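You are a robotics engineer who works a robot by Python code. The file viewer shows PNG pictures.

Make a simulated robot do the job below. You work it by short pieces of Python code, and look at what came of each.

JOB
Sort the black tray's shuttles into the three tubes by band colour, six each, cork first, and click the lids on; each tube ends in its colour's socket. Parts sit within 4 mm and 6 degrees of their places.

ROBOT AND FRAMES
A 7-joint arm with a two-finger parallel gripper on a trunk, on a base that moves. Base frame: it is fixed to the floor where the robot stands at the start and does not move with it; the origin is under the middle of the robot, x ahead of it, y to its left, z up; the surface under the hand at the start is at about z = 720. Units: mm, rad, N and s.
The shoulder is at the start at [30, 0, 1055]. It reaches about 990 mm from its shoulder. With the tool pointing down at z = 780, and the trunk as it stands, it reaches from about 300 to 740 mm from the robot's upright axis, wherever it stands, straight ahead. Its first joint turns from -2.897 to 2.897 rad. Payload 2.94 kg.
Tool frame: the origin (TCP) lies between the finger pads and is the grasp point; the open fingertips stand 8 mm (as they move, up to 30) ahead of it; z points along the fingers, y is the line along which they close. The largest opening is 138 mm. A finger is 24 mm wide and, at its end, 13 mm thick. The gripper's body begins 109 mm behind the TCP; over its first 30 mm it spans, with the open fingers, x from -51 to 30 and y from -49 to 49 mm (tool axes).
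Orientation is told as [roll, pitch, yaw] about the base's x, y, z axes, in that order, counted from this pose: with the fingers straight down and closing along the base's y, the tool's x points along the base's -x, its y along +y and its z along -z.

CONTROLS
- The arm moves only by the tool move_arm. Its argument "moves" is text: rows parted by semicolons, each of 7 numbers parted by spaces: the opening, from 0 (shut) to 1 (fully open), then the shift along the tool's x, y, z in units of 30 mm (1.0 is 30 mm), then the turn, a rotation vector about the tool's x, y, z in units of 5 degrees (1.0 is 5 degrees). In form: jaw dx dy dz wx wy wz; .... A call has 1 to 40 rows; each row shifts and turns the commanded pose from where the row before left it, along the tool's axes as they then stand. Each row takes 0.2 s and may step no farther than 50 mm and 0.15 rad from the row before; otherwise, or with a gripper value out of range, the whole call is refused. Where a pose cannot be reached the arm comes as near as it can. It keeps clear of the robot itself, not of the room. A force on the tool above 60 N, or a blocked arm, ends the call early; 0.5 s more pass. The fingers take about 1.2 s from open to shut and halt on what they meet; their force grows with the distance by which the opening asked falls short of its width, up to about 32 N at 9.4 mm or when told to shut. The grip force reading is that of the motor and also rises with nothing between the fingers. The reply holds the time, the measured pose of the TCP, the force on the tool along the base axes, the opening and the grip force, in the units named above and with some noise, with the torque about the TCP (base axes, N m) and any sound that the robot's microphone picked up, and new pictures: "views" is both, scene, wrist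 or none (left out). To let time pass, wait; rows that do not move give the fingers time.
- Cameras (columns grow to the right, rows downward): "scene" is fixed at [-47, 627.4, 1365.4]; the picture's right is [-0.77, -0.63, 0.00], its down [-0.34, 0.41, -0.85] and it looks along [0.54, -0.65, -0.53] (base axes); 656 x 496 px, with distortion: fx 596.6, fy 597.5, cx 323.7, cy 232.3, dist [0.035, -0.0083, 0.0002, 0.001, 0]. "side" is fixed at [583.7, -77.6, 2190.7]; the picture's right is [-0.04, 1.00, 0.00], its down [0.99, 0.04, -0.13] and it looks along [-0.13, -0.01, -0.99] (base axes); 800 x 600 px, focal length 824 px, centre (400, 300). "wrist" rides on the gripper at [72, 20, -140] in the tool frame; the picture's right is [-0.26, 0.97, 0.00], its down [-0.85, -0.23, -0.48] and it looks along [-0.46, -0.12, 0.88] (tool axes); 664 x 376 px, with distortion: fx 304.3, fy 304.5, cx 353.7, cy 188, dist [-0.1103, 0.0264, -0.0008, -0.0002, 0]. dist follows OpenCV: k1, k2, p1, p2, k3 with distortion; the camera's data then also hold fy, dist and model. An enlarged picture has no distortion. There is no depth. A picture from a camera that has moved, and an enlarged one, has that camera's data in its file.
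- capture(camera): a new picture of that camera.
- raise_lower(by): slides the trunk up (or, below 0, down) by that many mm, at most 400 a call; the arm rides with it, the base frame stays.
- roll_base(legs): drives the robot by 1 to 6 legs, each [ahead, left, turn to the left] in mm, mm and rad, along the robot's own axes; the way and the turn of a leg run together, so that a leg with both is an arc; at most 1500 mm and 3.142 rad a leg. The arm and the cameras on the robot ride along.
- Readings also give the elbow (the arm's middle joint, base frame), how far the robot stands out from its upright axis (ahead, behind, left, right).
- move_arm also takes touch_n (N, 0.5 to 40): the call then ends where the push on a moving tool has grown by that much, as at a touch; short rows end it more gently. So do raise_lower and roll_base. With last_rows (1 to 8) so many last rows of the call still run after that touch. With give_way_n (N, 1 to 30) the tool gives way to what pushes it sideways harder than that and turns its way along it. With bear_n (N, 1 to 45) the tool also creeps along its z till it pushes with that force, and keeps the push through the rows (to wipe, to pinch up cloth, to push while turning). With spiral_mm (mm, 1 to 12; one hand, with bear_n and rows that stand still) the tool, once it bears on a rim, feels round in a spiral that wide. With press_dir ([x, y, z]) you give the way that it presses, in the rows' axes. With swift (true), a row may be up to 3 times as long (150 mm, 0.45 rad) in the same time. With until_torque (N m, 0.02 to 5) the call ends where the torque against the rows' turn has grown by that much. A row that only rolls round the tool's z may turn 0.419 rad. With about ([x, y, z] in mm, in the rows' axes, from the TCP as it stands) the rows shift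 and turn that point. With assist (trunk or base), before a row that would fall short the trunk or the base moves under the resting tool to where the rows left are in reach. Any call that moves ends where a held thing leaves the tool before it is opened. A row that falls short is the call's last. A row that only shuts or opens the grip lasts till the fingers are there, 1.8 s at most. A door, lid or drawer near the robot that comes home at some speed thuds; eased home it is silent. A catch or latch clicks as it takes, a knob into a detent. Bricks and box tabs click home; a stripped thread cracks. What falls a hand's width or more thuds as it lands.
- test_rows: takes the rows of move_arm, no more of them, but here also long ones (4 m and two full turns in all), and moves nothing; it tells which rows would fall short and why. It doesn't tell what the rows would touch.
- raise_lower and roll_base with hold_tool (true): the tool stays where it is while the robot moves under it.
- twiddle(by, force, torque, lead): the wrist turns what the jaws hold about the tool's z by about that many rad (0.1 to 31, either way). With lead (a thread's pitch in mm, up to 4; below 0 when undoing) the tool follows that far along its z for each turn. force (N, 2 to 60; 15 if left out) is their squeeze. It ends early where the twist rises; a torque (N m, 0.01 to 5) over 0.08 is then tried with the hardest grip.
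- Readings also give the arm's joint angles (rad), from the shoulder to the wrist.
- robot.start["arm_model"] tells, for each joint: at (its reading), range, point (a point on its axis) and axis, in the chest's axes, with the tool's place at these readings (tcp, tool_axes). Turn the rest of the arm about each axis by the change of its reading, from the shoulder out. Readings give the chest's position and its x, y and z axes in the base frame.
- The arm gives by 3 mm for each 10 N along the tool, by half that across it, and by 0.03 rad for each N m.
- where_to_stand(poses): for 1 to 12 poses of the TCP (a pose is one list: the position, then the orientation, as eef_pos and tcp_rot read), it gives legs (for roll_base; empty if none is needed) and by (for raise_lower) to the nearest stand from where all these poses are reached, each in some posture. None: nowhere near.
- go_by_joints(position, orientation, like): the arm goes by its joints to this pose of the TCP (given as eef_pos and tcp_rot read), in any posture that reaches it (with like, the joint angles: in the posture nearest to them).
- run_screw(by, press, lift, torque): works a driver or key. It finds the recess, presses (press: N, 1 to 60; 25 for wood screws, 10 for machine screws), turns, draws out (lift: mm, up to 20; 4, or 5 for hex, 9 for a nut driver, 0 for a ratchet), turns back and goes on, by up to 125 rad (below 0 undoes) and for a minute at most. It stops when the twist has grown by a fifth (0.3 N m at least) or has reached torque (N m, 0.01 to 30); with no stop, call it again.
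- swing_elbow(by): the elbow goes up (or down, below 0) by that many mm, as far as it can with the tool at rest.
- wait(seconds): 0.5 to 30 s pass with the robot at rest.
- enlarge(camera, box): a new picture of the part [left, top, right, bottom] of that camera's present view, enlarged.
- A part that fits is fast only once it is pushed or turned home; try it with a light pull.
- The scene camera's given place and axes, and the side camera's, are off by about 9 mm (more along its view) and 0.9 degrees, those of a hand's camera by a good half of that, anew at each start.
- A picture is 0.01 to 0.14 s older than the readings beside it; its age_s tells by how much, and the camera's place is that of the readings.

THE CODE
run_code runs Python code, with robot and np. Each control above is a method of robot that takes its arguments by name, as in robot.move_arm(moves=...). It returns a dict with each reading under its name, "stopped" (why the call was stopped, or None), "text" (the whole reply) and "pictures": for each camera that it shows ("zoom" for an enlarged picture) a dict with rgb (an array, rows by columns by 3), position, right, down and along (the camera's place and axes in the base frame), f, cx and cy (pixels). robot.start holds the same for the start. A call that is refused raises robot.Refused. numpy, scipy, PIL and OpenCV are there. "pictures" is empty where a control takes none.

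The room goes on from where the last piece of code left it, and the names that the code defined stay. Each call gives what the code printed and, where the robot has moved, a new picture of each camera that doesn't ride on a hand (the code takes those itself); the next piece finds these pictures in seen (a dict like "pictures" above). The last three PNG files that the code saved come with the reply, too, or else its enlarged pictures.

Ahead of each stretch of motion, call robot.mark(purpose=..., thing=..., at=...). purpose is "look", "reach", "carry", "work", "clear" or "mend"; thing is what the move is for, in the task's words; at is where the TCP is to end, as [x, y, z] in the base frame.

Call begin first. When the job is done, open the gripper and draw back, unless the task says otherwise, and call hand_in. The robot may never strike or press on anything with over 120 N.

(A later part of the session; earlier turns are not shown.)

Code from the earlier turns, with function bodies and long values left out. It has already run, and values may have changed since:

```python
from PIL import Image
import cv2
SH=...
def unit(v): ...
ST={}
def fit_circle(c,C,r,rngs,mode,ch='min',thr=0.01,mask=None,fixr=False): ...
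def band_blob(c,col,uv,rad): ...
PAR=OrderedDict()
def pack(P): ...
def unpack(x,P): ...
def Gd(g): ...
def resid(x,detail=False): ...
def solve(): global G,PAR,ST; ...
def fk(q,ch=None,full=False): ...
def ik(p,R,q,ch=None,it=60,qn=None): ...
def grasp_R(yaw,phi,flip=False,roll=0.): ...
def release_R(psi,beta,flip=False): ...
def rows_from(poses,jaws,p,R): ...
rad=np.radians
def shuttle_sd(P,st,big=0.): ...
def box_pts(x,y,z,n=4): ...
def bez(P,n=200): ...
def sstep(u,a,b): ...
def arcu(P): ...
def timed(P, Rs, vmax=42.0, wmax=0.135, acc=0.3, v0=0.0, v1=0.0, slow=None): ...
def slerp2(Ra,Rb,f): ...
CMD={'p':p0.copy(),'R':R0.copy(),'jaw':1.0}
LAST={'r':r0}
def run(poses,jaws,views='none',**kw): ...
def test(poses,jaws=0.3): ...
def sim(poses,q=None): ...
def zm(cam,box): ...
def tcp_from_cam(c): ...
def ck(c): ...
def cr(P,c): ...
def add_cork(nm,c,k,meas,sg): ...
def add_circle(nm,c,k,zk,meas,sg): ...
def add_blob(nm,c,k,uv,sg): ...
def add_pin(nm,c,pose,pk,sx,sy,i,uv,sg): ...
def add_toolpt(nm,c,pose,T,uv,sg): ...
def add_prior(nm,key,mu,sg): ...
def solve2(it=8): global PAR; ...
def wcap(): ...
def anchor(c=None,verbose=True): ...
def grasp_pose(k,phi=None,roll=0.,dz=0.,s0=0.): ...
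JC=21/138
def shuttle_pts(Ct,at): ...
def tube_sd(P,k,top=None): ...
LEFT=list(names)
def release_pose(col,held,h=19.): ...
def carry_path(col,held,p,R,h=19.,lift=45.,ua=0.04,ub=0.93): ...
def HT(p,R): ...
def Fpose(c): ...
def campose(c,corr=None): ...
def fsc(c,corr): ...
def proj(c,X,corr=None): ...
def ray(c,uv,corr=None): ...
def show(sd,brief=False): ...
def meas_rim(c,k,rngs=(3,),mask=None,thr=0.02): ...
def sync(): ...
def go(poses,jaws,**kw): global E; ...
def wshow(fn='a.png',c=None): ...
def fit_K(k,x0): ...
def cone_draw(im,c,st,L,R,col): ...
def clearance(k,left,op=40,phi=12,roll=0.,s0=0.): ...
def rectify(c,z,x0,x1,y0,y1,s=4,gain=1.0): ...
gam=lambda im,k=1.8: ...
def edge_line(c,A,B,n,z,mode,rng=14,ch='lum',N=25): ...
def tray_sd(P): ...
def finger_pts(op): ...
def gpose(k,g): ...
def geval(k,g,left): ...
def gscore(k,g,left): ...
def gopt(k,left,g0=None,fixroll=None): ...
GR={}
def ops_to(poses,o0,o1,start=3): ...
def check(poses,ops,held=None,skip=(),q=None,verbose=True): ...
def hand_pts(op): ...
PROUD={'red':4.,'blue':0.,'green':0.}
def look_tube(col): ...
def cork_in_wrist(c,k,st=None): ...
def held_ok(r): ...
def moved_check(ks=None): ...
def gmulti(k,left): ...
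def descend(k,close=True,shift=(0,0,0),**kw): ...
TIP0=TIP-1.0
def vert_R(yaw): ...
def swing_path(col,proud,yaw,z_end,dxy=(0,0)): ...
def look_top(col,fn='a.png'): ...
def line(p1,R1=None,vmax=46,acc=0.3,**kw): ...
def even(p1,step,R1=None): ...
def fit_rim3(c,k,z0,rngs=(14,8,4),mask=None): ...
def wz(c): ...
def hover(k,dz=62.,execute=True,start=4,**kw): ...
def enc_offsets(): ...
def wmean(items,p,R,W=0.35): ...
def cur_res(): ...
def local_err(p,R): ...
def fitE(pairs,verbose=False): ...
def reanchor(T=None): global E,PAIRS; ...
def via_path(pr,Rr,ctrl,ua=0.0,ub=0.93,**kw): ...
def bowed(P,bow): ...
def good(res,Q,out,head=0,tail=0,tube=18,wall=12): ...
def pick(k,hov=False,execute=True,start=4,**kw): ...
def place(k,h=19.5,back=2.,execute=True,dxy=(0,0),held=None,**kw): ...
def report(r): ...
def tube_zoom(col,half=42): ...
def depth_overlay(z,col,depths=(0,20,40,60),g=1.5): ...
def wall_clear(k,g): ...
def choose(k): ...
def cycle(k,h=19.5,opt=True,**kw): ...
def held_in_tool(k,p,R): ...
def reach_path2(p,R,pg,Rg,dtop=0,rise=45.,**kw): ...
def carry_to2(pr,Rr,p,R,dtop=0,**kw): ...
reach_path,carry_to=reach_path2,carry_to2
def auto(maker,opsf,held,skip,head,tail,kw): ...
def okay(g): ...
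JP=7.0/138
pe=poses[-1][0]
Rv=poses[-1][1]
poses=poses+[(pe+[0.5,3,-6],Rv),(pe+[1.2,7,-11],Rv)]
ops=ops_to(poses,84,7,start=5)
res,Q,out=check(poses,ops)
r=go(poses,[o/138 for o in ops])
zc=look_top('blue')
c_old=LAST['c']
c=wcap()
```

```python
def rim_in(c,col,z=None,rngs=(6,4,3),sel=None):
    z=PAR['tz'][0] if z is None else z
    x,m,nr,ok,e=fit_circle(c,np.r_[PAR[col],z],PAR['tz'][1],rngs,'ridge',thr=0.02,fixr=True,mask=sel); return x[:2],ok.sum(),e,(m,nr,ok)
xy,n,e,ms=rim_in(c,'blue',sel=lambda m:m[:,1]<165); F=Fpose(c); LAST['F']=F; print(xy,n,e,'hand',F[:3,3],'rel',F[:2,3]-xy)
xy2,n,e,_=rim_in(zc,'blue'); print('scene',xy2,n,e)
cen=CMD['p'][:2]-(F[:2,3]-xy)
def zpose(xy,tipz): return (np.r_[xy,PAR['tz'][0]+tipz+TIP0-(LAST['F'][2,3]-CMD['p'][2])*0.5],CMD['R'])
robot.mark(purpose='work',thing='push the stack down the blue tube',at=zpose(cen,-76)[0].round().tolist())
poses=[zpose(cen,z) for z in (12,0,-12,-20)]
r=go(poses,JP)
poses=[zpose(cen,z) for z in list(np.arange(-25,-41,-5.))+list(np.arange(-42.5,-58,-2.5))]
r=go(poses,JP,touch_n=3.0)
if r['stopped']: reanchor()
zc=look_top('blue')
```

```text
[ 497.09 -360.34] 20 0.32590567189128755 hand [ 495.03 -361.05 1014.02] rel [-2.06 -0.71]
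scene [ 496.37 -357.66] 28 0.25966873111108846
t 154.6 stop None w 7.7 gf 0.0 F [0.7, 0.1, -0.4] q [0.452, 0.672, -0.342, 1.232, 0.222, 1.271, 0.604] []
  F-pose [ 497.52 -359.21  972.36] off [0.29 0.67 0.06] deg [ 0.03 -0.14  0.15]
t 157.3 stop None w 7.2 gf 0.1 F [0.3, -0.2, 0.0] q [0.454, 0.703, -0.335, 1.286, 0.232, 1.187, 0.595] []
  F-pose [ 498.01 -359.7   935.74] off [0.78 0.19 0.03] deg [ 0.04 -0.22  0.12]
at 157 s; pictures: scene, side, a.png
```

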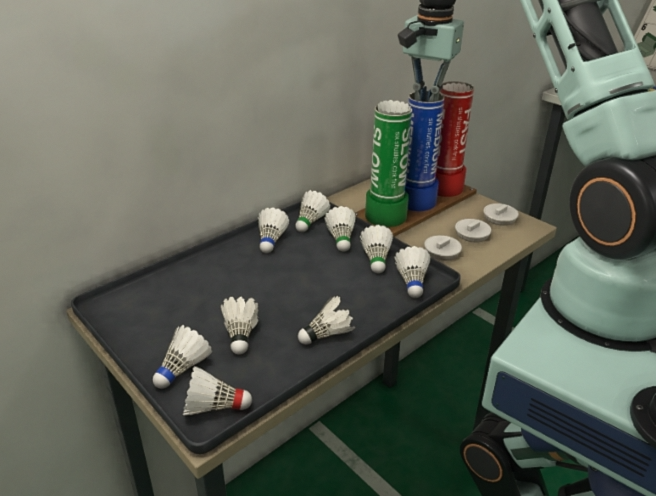

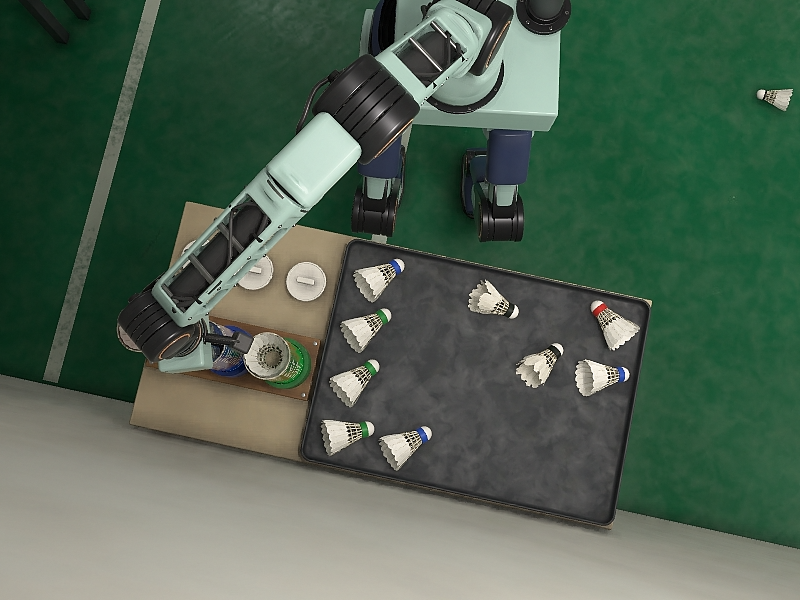

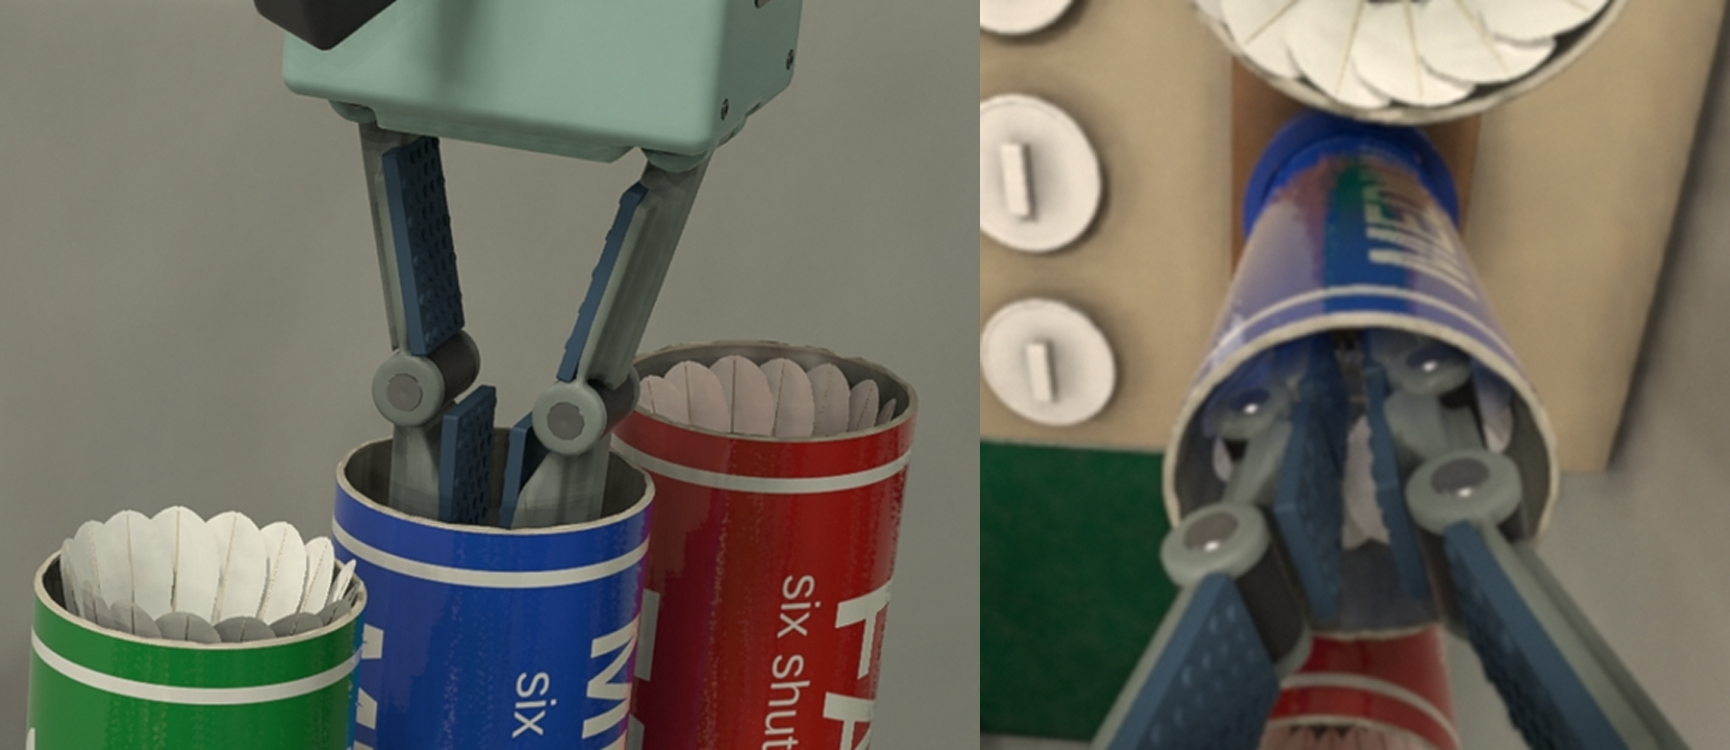

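```python
cen=cen+[-0.9,1.0]
poses=[zpose(cen,z) for z in np.arange(-60.5,-81,-2.8)]
r=go(poses,JP,touch_n=3.0)
if r['stopped']: reanchor()
cdeep=LAST['c']
robot.mark(purpose='clear',thing='fingers out of the blue tube',at=zpose(cen,22)[0].round().tolist())
p=CMD['p']
poses=[(p,CMD['R'])]+[(p+[0,0,dz],CMD['R']) for dz in (3,8,16,26)]
r=go(poses,1.0/138)
if r['stopped']: reanchor()
zc=look_top('blue'); Image.fromarray(np.hstack([wz(cdeep),wz(LAST['c'])])).save('b.png')
```

```text
t 159.4 stop None w 7.2 gf 0.1 F [-0.1, -0.4, -0.3] q [0.452, 0.721, -0.33, 1.323, 0.239, 1.133, 0.59] []
  F-pose [ 495.86 -358.09  913.34] off [-0.46  0.79  0.21] deg [ 0.04 -0.16  0.13]
t 161.1 stop None w 0.0 gf 25.8 F [-0.2, 0.3, 0.9] q [0.45, 0.695, -0.335, 1.292, 0.229, 1.189, 0.597] []
  F-pose [ 496.78 -359.4   939.75] off [ 0.46 -0.52  0.62] deg [-0.04 -0.22  0.1 ]
at 161 s; pictures: scene, side, a.png, b.png
```

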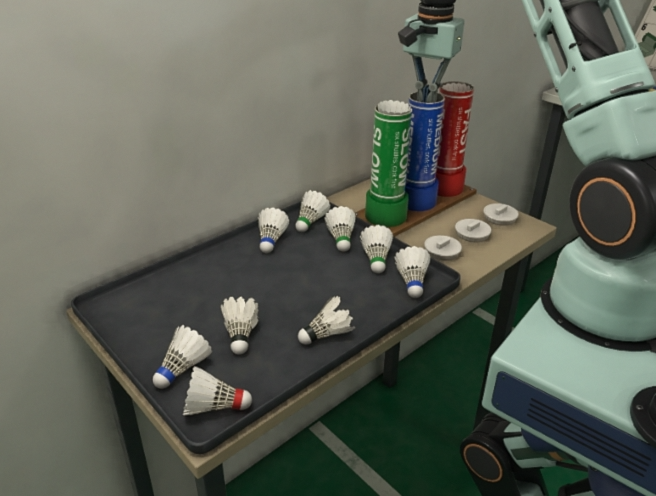

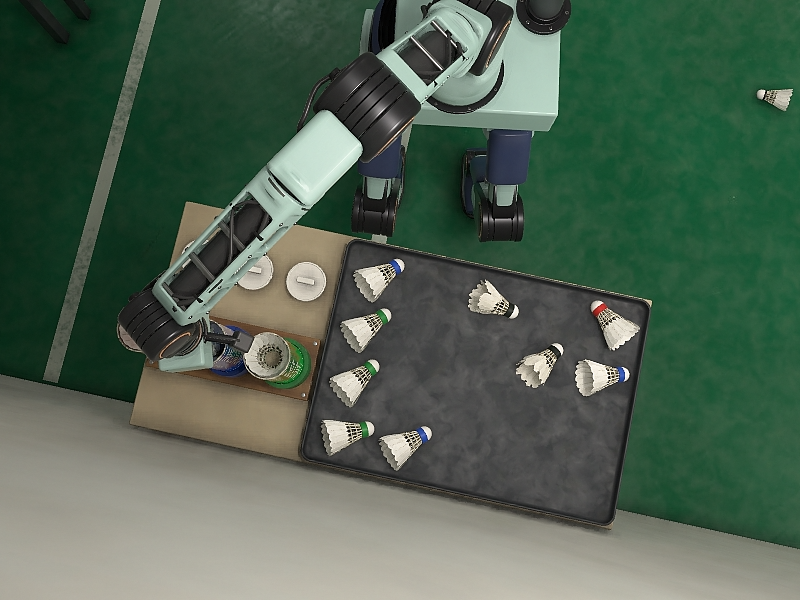

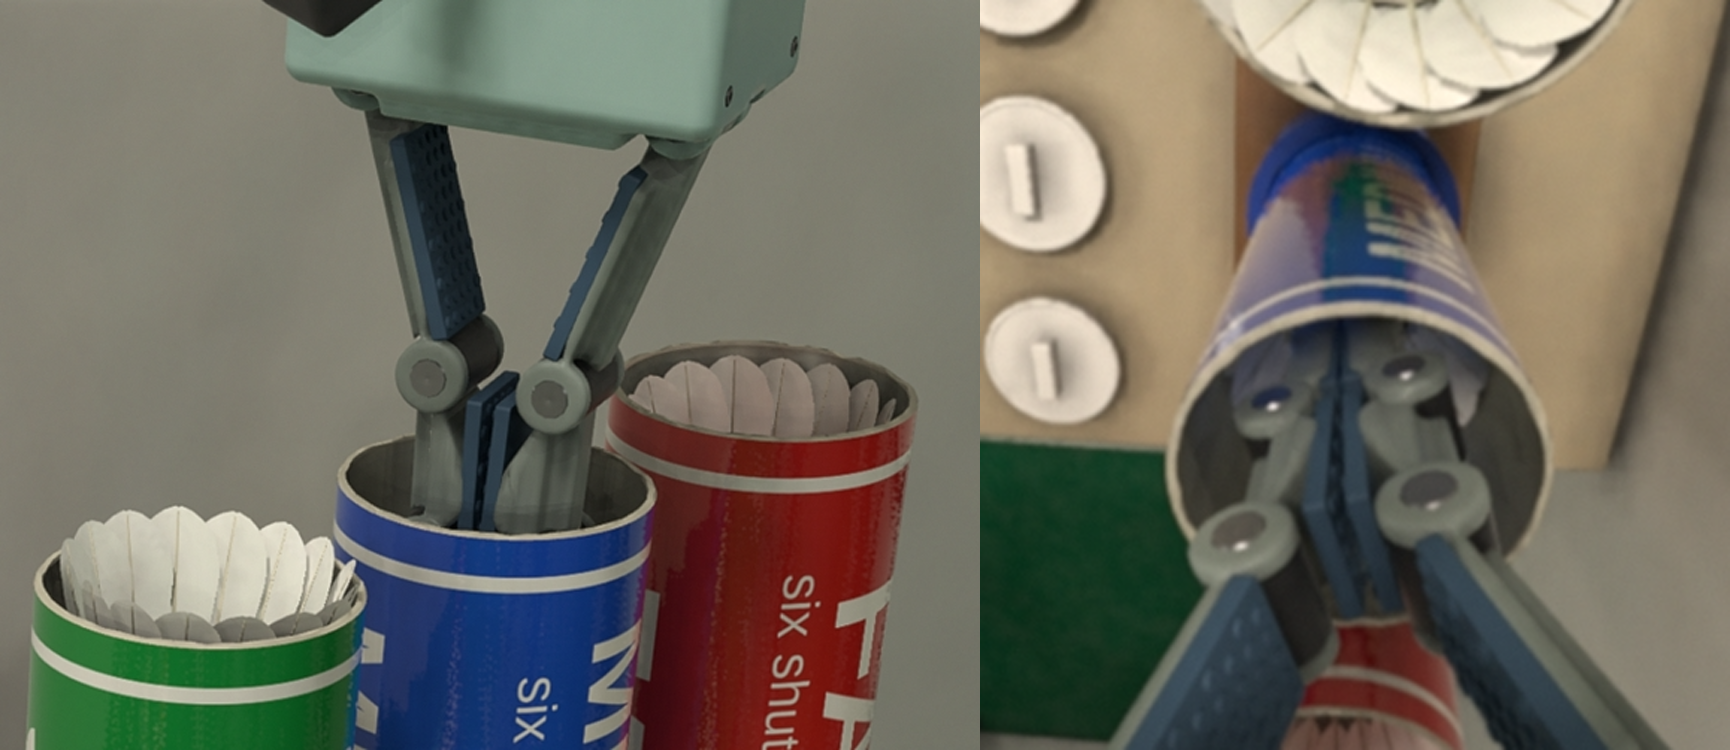

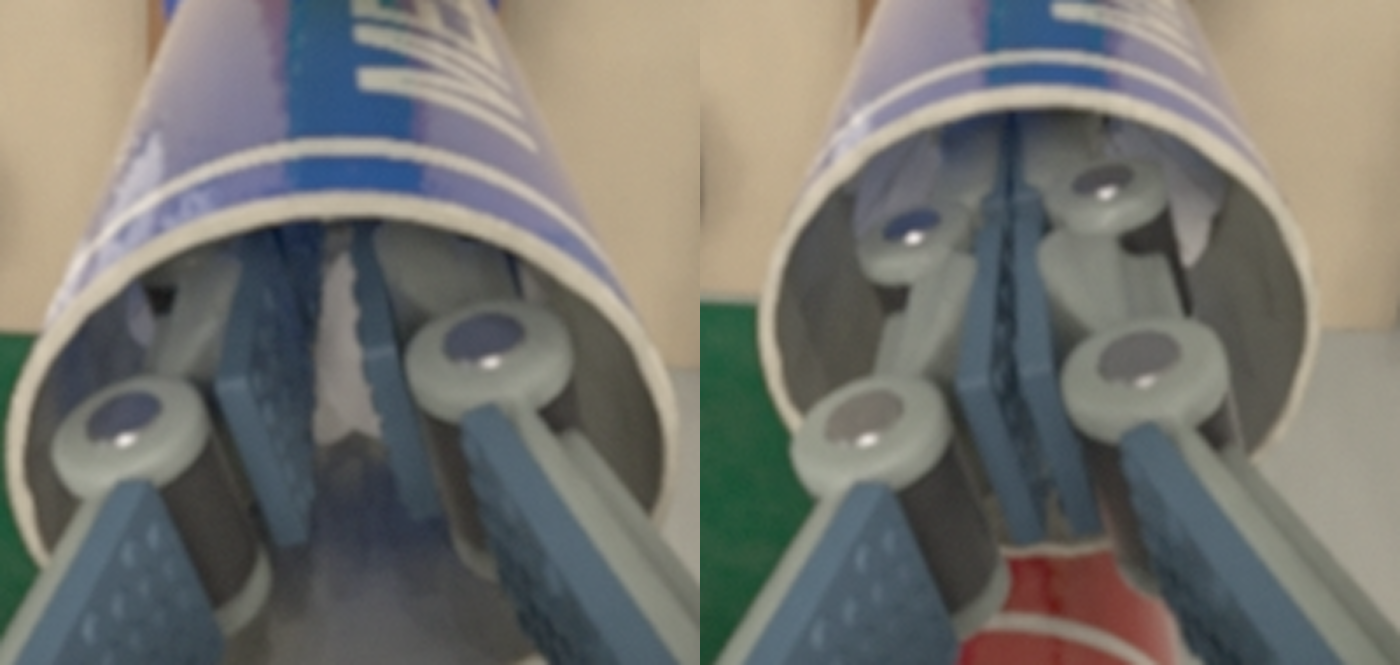

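```python
PROUD['blue']=0.
def _rp(p,R,pg,Rg,rise=45.,drop=72.,top=None,ua=0.05,ub=0.95,fin=18.,bow=0.,pre=0.):
    p0_=p; p=p+[0,0,pre]; top=top+pre
    hd=unit(np.r_[(pg-p)[:2],0]); D=np.linalg.norm((pg-p)[:2]); a=pg+[0,0,drop]
    Pb=bowed(bez([p,p+[0,0,rise],np.r_[(p+hd*min(60,D*0.2))[:2],top],np.r_[(pg+(p-pg)*0.25)[:2],top-35],a+[0,0,110],a]),bow)
    u=arcu(Pb); P=np.vstack([Pb,np.linspace(a,pg,25)[1:]]); f=np.r_[sstep(u,ua,ub)*0.6+0.4*np.clip((u-ua)/(ub-ua),0,1),np.ones(24)]
    if pre>0: P=np.vstack([np.linspace(p0_,p,25)[:-1],P]); f=np.r_[np.zeros(24),f]
    s=arcu(P)*np.linalg.norm(np.diff(P,axis=0),axis=1).sum(); rem=s[-1]-s
    slow=np.sqrt((fin/46)**2+2*0.22*np.maximum(rem-drop*0.7,0)/46)
    if pre>0: slow=np.minimum(slow,np.sqrt(0.5**2+2*0.25*np.maximum(s-pre-10,0)/46))
    return timed(P,slerp2(R,Rg,f),vmax=46,wmax=0.14,acc=0.25,slow=slow)
def pick(k,hov=False,execute=True,start=4,head=3,**kw):
    g=GR[k]; pg,Rg=gpose(k,g); le=local_err(pg,Rg); print(k,'target',pg,'local err',le)
    if hov: kw=dict(drop=14.,fin=46,**kw)
    t=pg-le+[0,0,62 if hov else 0]
    poses,ops,gd=auto(lambda **a:reach_path(CMD['p'],CMD['R'],t,Rg,**a),lambda ps:ops_to(ps,CMD['jaw']*138,g[5],start=start),None,(),head,0,kw)
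    tt=test(poses); print(' ',tt)
    if not execute: return poses
    assert tt=='every row is in reach' and okay(gd)
    robot.mark(purpose='reach',thing=SH[k][0]+' shuttle',at=pg.round().tolist())
    jaws=[o/138 for o in ops]
    if not hov: poses=poses+[poses[-1]]*2; jaws=jaws+[jaws[-1],JC]
    r=go(poses,jaws)
    if hov:
        x,n,e=cork_in_wrist(LAST['c'],k); print('  cork seen',x[:2]-ST[k][:2],np.degrees(x[2]-ST[k][2]).round(1),n,round(e,2),'hand off',LAST['F'][:3,3]-pg-[0,0,62])
    else: print('  to target',LAST['F'][:3,3]-pg)
    return r
GR['R2']=gmulti('R2',LEFT)
poses=pick('R2',hov=True,execute=False,pre=62.,rise=35.,start=7,head=7)
print([ (np.round(p[2]-TIP0-PAR['tz'][0]),np.round(np.linalg.norm(p[:2]-PAR['blue']))) for p,R in poses[:11]])
```

```text
R2 [ 10.  -10.    4.2   1.5   0.9  38. ] 10.1 {'tray': 2.4, 'floor': 1.9, 'gap': 5.1, 'own': 4.7}
R2 [ 10.   -10.     4.15   1.5   -0.1   36.  ] 10.2 {'tray': 2.4, 'floor': 2.0, 'gap': 4.9, 'own': 4.7}
R2 [ 10.   -10.     4.05   1.5   -0.1   36.  ] 10.3 {'tray': 2.5, 'floor': 2.1, 'gap': 4.9, 'own': 4.7}
R2 target [389.22 277.8  762.65] local err [-0.09  0.06  0.05]
  plan {'bow': 0, 'dtop': 0} n 25 {'j2': 0.22, 'tube': 24.3, 'wall': 107.0, 'j6': 0.95, 'ik': 0.0, 'sh': 33.6, 'hs': 99.0}
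  every row is in reach
[(np.float64(-48.0), np.float64(1.0)), (np.float64(-31.0), np.float64(1.0)), (np.float64(-8.0), np.float64(1.0)), (np.float64(14.0), np.float64(0.0)), (np.float64(29.0), np.float64(22.0)), (np.float64(34.0), np.float64(60.0)), (np.float64(35.0), np.float64(106.0)), (np.float64(33.0), np.float64(151.0)), (np.float64(30.0), np.float64(192.0)), (np.float64(26.0), np.float64(230.0)), (np.float64(22.0), np.float64(264.0))]
at 161 s; pictures: scene, side
```

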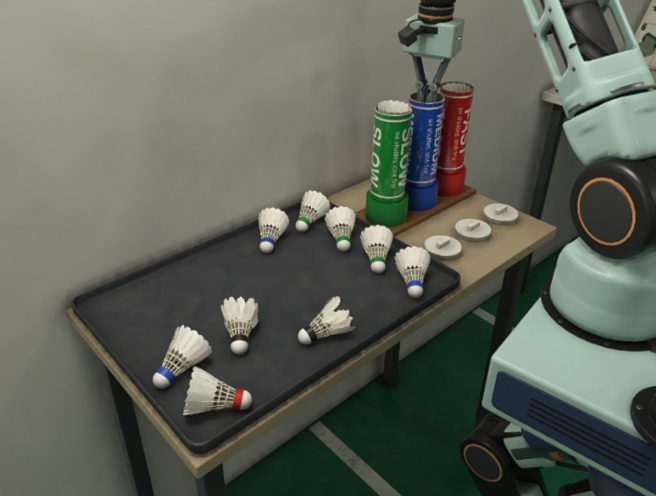

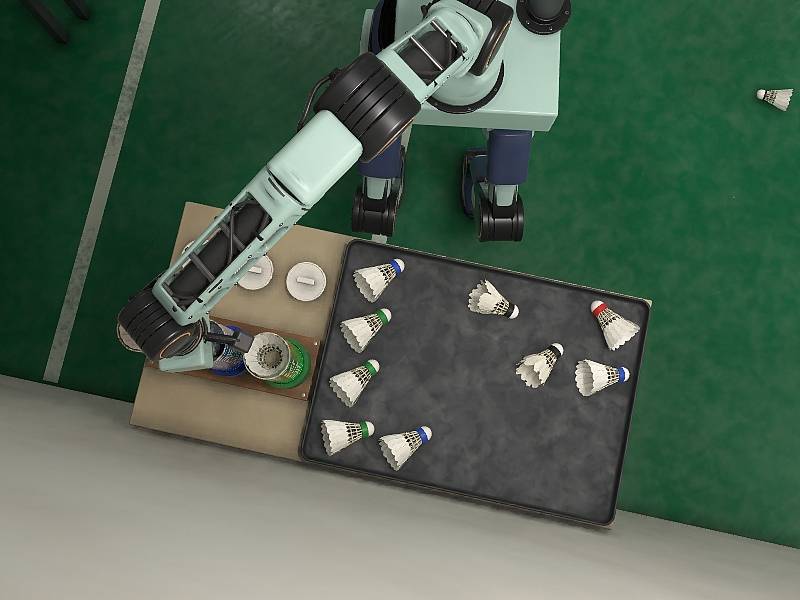

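```python
r=pick('R2',hov=True,pre=72.,rise=35.,start=7,head=7); wshow(); hv_R2=LAST['c']
```

```text
R2 target [389.22 277.8  762.65] local err [-0.09  0.06  0.05]
  plan {'bow': 0, 'dtop': 0} n 26 {'j2': 0.21, 'tube': 34.3, 'wall': 107.0, 'j6': 0.95, 'ik': 0.0, 'sh': 33.6, 'hs': 99.0}
  every row is in reach
t 166.6 stop None w 38.1 gf 0.0 F [0.8, -0.5, -0.7] q [-0.367, 0.66, 0.278, 1.751, -0.031, 0.944, -0.113] []
  F-pose [388.44 279.4  824.58] off [-0.87  1.67 -0.02] deg [-0.    0.12  0.07]
  cork seen [-0.92  1.64] -0.4 33 0.3 hand off [-0.78  1.61 -0.06]
at 167 s; pictures: scene, side, a.png
```

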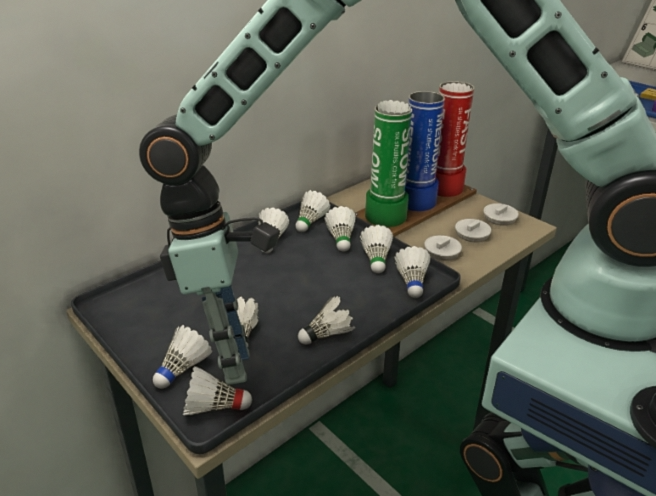

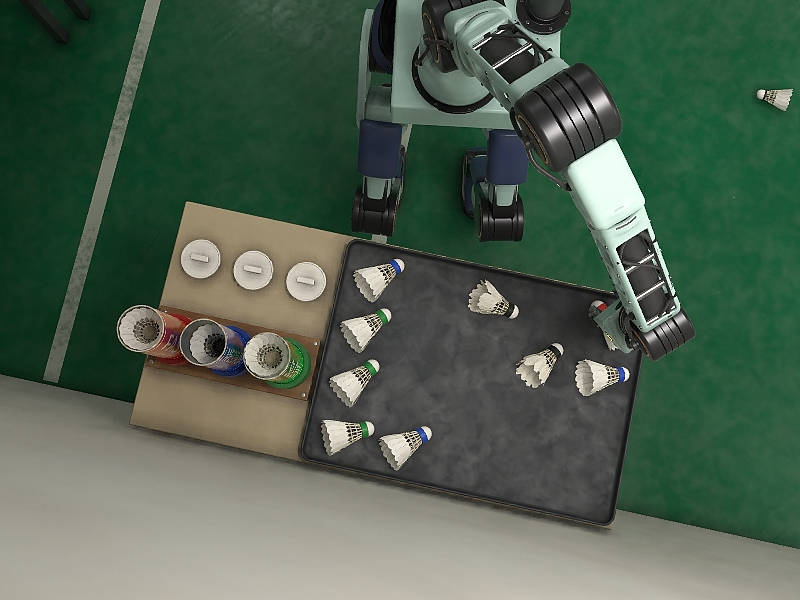

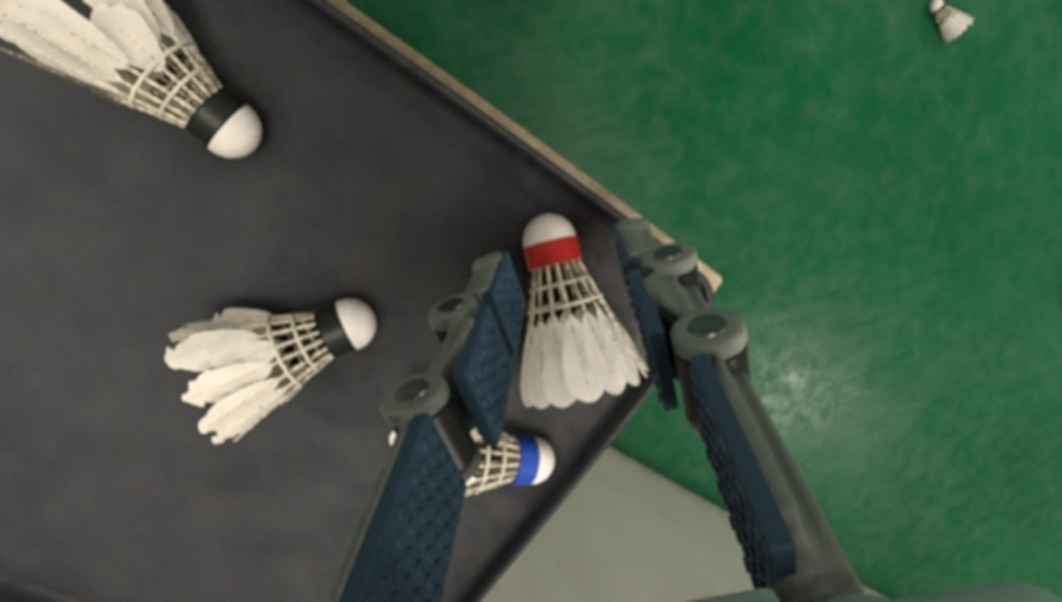

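```python
def descend2(k,close=True,dz=62.,gain=0.8,extra=(0,0,0)):
    g=GR[k]; pg,Rg=gpose(k,g); x,n,e=cork_in_wrist(LAST['c'],k)
    rel=LAST['F'][:3,3]-pg-[0,0,dz]-np.r_[x[:2]-ST[k][:2],0]; rel[2]*=0.4; print('  rel',rel)
    t=LAST['aim']-[0,0,dz]-gain*rel+extra; t=t+(CMD['p']-LAST['aim'])
    P=bez([CMD['p'],t+[0,0,45],t+[0,0,30],t]); u=arcu(P)
    poses=timed(P,slerp2(CMD['R'],Rg,sstep(u,0,0.4)),vmax=16,acc=0.35); jaws=[g[5]/138]*len(poses)
    check(poses,g[5])
    if close: poses=poses+[poses[-1]]*2; jaws=jaws+[jaws[-1],JC]
    r=go(poses,jaws); print('  to target',LAST['F'][:3,3]-pg); return r
LAST['aim']=CMD['p'].copy()
r=descend2('R2'); wshow()
z=zm('scene',[170,345,290,440]); Image.fromarray(cv2.resize(gam(z['rgb'],1.3),None,fx=1.6,fy=1.6,interpolation=cv2.INTER_CUBIC)).save('b.png')
```

```text
rel [ 0.14 -0.04 -0.03]
n 7 {'tube': (433.7, 6), 'wall': (252.8, 0), 'sh': (3.8, 4), 'floor': (1.9, 6), 'held_sh': (99.0, 0), 'tray': (2.4, 6)} ikerr 0.0 min j6 0.82 end [-0.57  0.76  0.01  1.76  0.18  0.82 -0.3 ]
t 169.0 stop None w 26.0 gf 13.8 F [-0.23, -0.27, 2.87] q [-0.379, 0.782, 0.257, 1.751, -0.052, 0.826, -0.115] []
  F-pose [389.77 278.87 762.88] off [0.65 1.02 0.23] deg [-0.01  0.31  0.01]
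  to target [0.55 1.07 0.23]
at 169 s; pictures: scene, side, a.png, b.png
```

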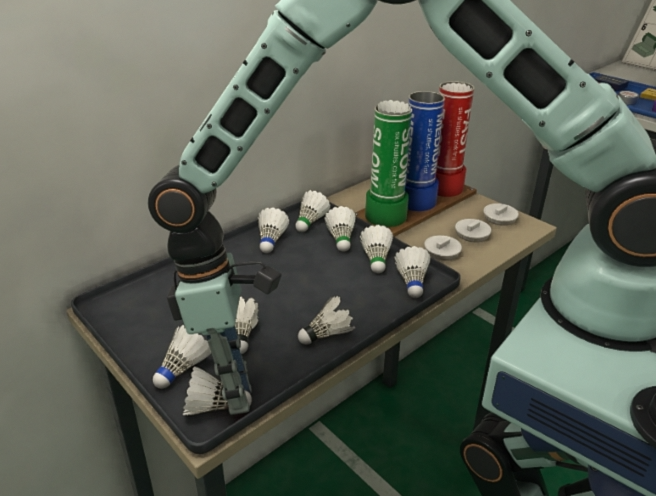

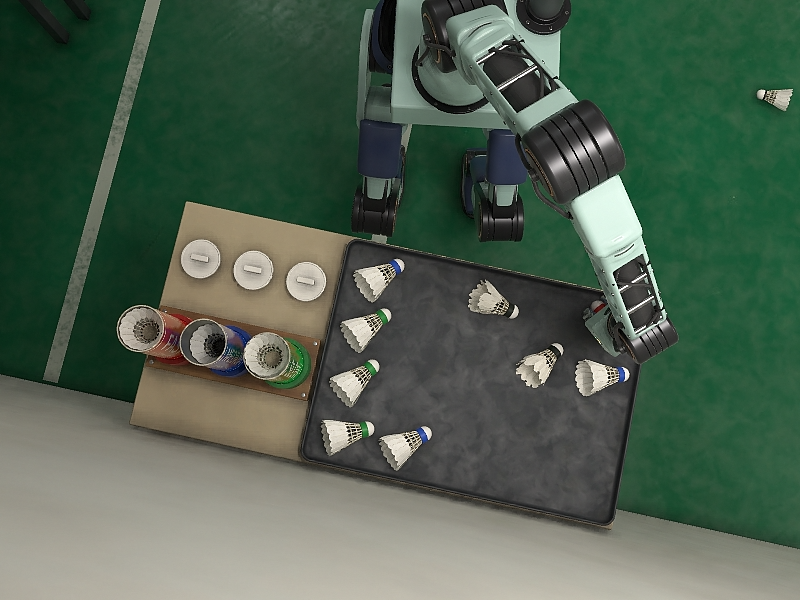

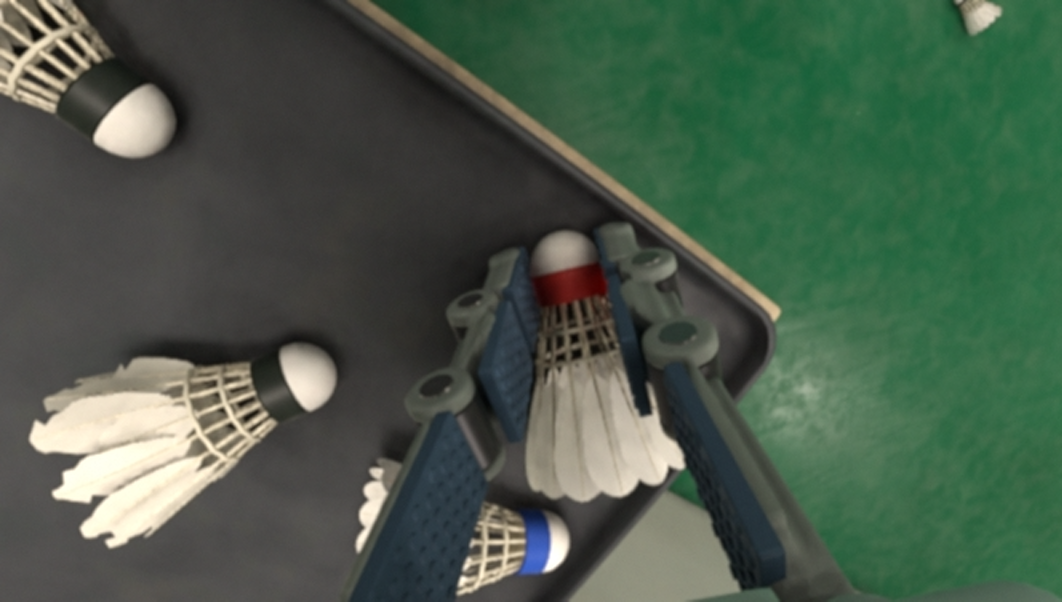

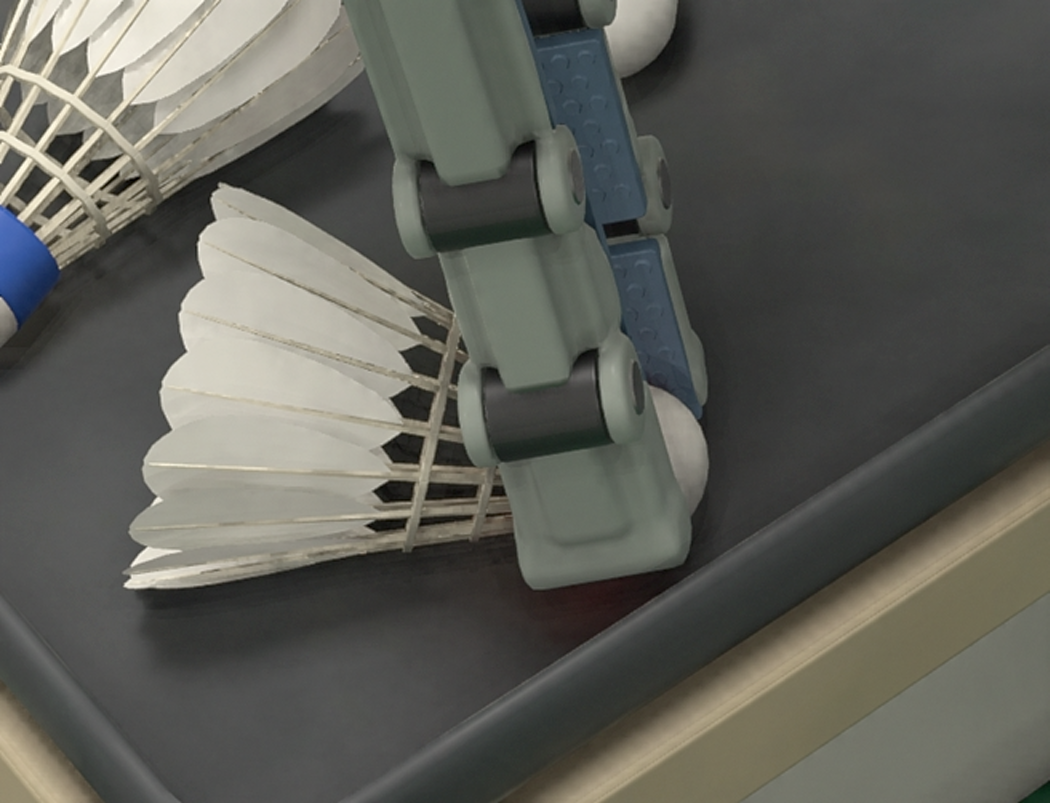

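```python
JR=80/138
r=place('R2',h=20.); look_tube('red'); moved_check()
```

```text
R2 held (array([ 1.86, -0.  , 23.3 ]), array([ 0.91, -0.  ,  0.41])) target [ 474.2  -431.71  998.69]
  plan {'bow': 120, 'dtop': 0} n 26 {'j2': 0.17, 'tube': 37.4, 'wall': 78.7, 'j6': 0.75, 'ik': 0.0, 'sh': 53.9, 'hs': 26.8}
  every row is in reach
t 175.3 stop None w 80.3 gf 0.0 F [-0.16, 0.32, 0.02] q [-0.016, 0.494, -0.593, 2.077, -1.972, 0.557, 2.651] []
  F-pose [ 474.2  -430.26  997.91] off [-0.08  1.18 -0.44] deg [ 0.04 -0.02  0.04]
  to target [-0.    1.45 -0.78]
changed or hidden: {}
at 175 s; pictures: scene, side, a.png
```

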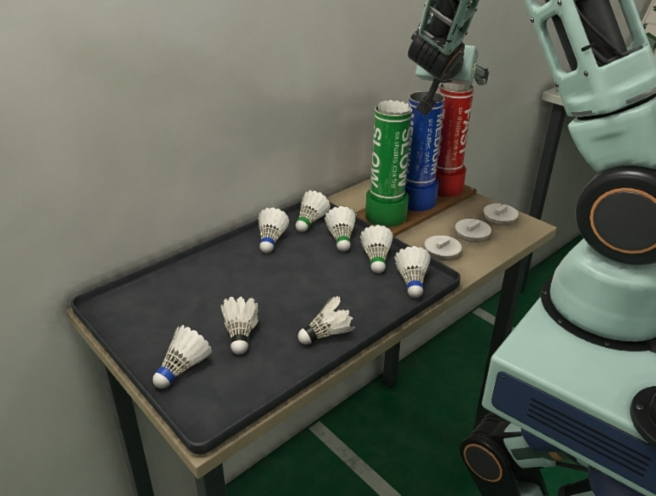

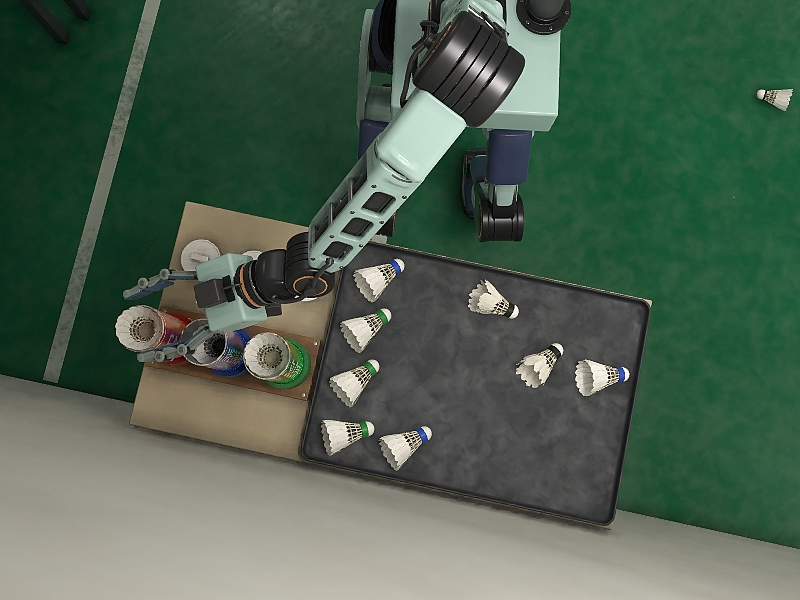

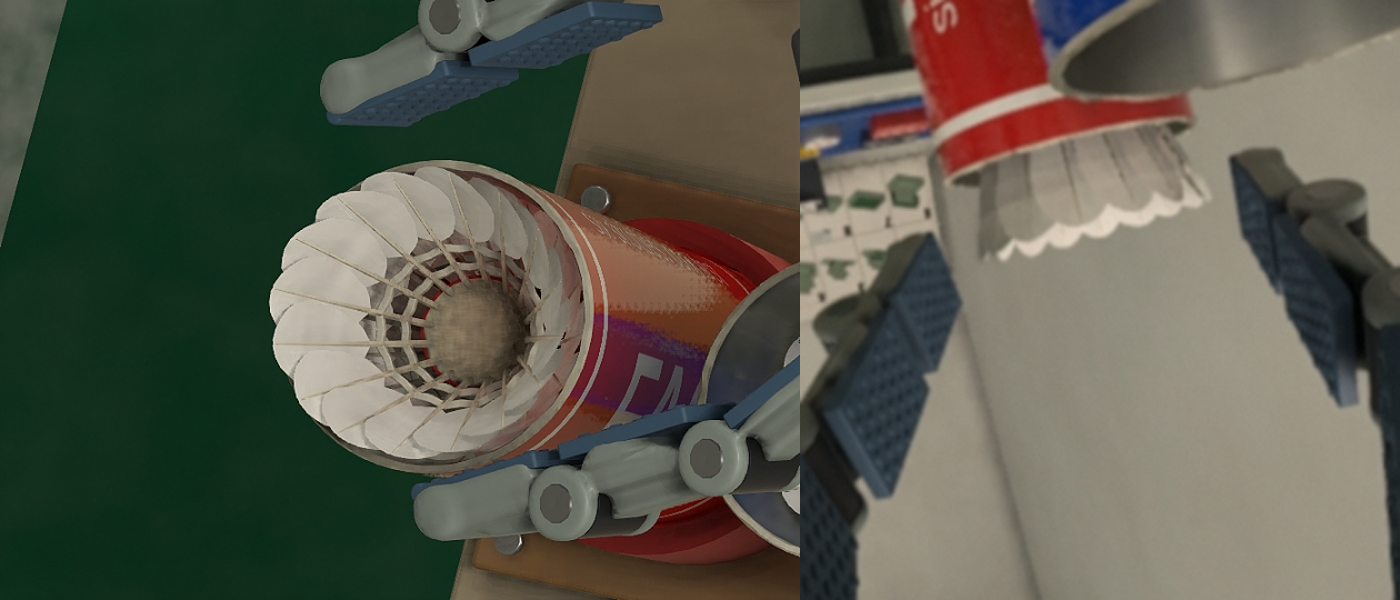

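```python
PROUD['red']=20.
GR['B1']=gmulti('B1',LEFT)
r=pick('B1',hov=True,start=5,rise=60.); wshow(); LAST['aim']=CMD['p'].copy()
```

```text
B1 [14.   8.   4.4  1.5  0.2 36. ] 8.6 {'tray': 2.6, 'floor': 2.0, 'gap': 4.8, 'own': 4.8}
B1 [13.   8.   4.4  1.5  0.4 37. ] 8.6 {'tray': 2.4, 'floor': 2.0, 'gap': 5.1, 'own': 5.1}
B1 [10.  10.   4.2  1.5 -0.6 37. ] 9.0 {'tray': 3.0, 'floor': 2.0, 'gap': 4.9, 'own': 4.5}
B1 target [334.7  -84.15 762.07] local err [-0.1   0.38 -0.1 ]
  plan {'bow': 90, 'dtop': 20} n 17 {'j2': 0.19, 'tube': 20.2, 'wall': 113.6, 'j6': 0.73, 'ik': 0.0, 'sh': 33.6, 'hs': 99.0}
  every row is in reach
t 179.1 stop None w 36.0 gf 0.0 F [0.3, 0.2, -0.4] q [0.127, 0.431, -0.197, 2.176, 0.159, 0.819, 0.522] []
  F-pose [334.24 -83.51 823.37] off [-0.56  1.02 -0.8 ] deg [-0.07 -0.23  0.12]
  cork seen [-0.87 -0.46] 0.8 32 0.71 hand off [-0.46  0.64 -0.69]
at 179 s; pictures: scene, side, a.png
```

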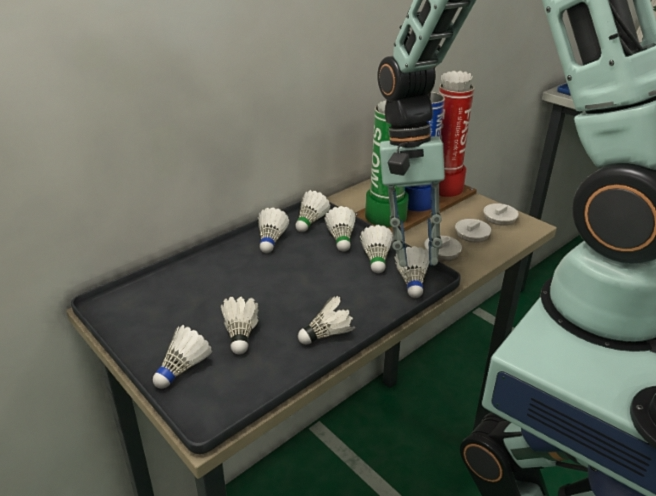

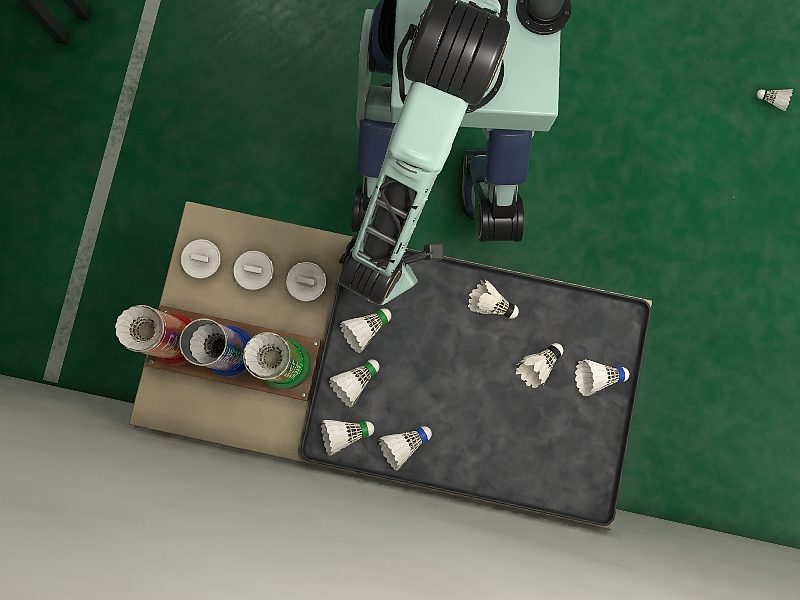

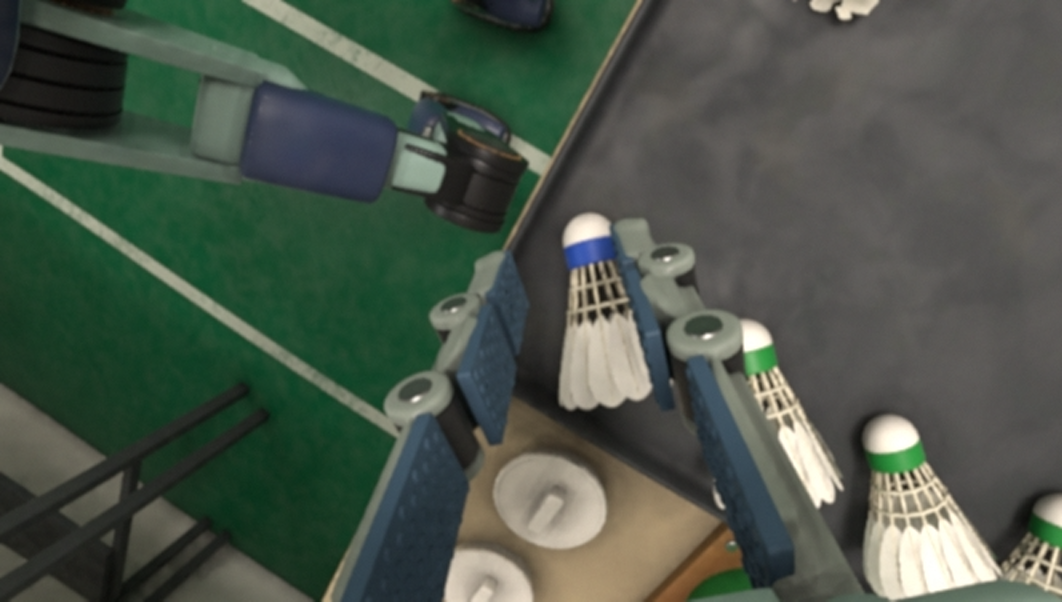

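```python
r=descend2('B1',extra=(0,0,0.3)); wshow('b.png')
if held_ok(r):
    r=place('B1',h=19.5); look_tube('blue'); moved_check()
```

```text
rel [ 0.41  1.1  -0.28]
n 7 {'tube': (93.6, 6), 'wall': (241.4, 0), 'sh': (3.3, 4), 'floor': (2.5, 6), 'held_sh': (99.0, 0), 'tray': (3.0, 6)} ikerr 0.0 min j6 0.66 end [ 0.3   0.58 -0.    2.18  0.07  0.66  0.6 ]
t 181.3 stop None w 26.5 gf 13.0 F [0.18, -0.08, -0.34] q [0.159, 0.588, -0.164, 2.178, 0.208, 0.663, 0.476] []
  F-pose [334.63 -84.16 760.58] off [ 0.19  1.24 -2.04] deg [-0.08 -0.27  0.1 ]
  to target [-0.07 -0.   -1.48]
B1 held (array([ 1.53, -0.  , 22.29]), array([0.89, 0.  , 0.46])) target [ 490.96 -337.8   998.67]
  plan {'bow': 90, 'dtop': 0} n 17 {'j2': 0.19, 'tube': 23.9, 'wall': 133.1, 'j6': 0.67, 'ik': 0.0, 'sh': 43.6, 'hs': 19.1}
  every row is in reach
t 185.8 stop None w 79.8 gf 0.0 F [-0.07, 0.09, 0.12] q [-0.276, 0.454, -0.627, 2.079, -1.501, 0.654, 2.354] []
  F-pose [ 489.91 -337.2   999.17] off [-1.02  0.32  0.9 ] deg [ 0.19  0.03 -0.1 ]
  to target [-1.05  0.6   0.49]
changed or hidden: {'G1': (0.77, 2, 4)}
at 186 s; pictures: scene, side, b.png, a.png
```

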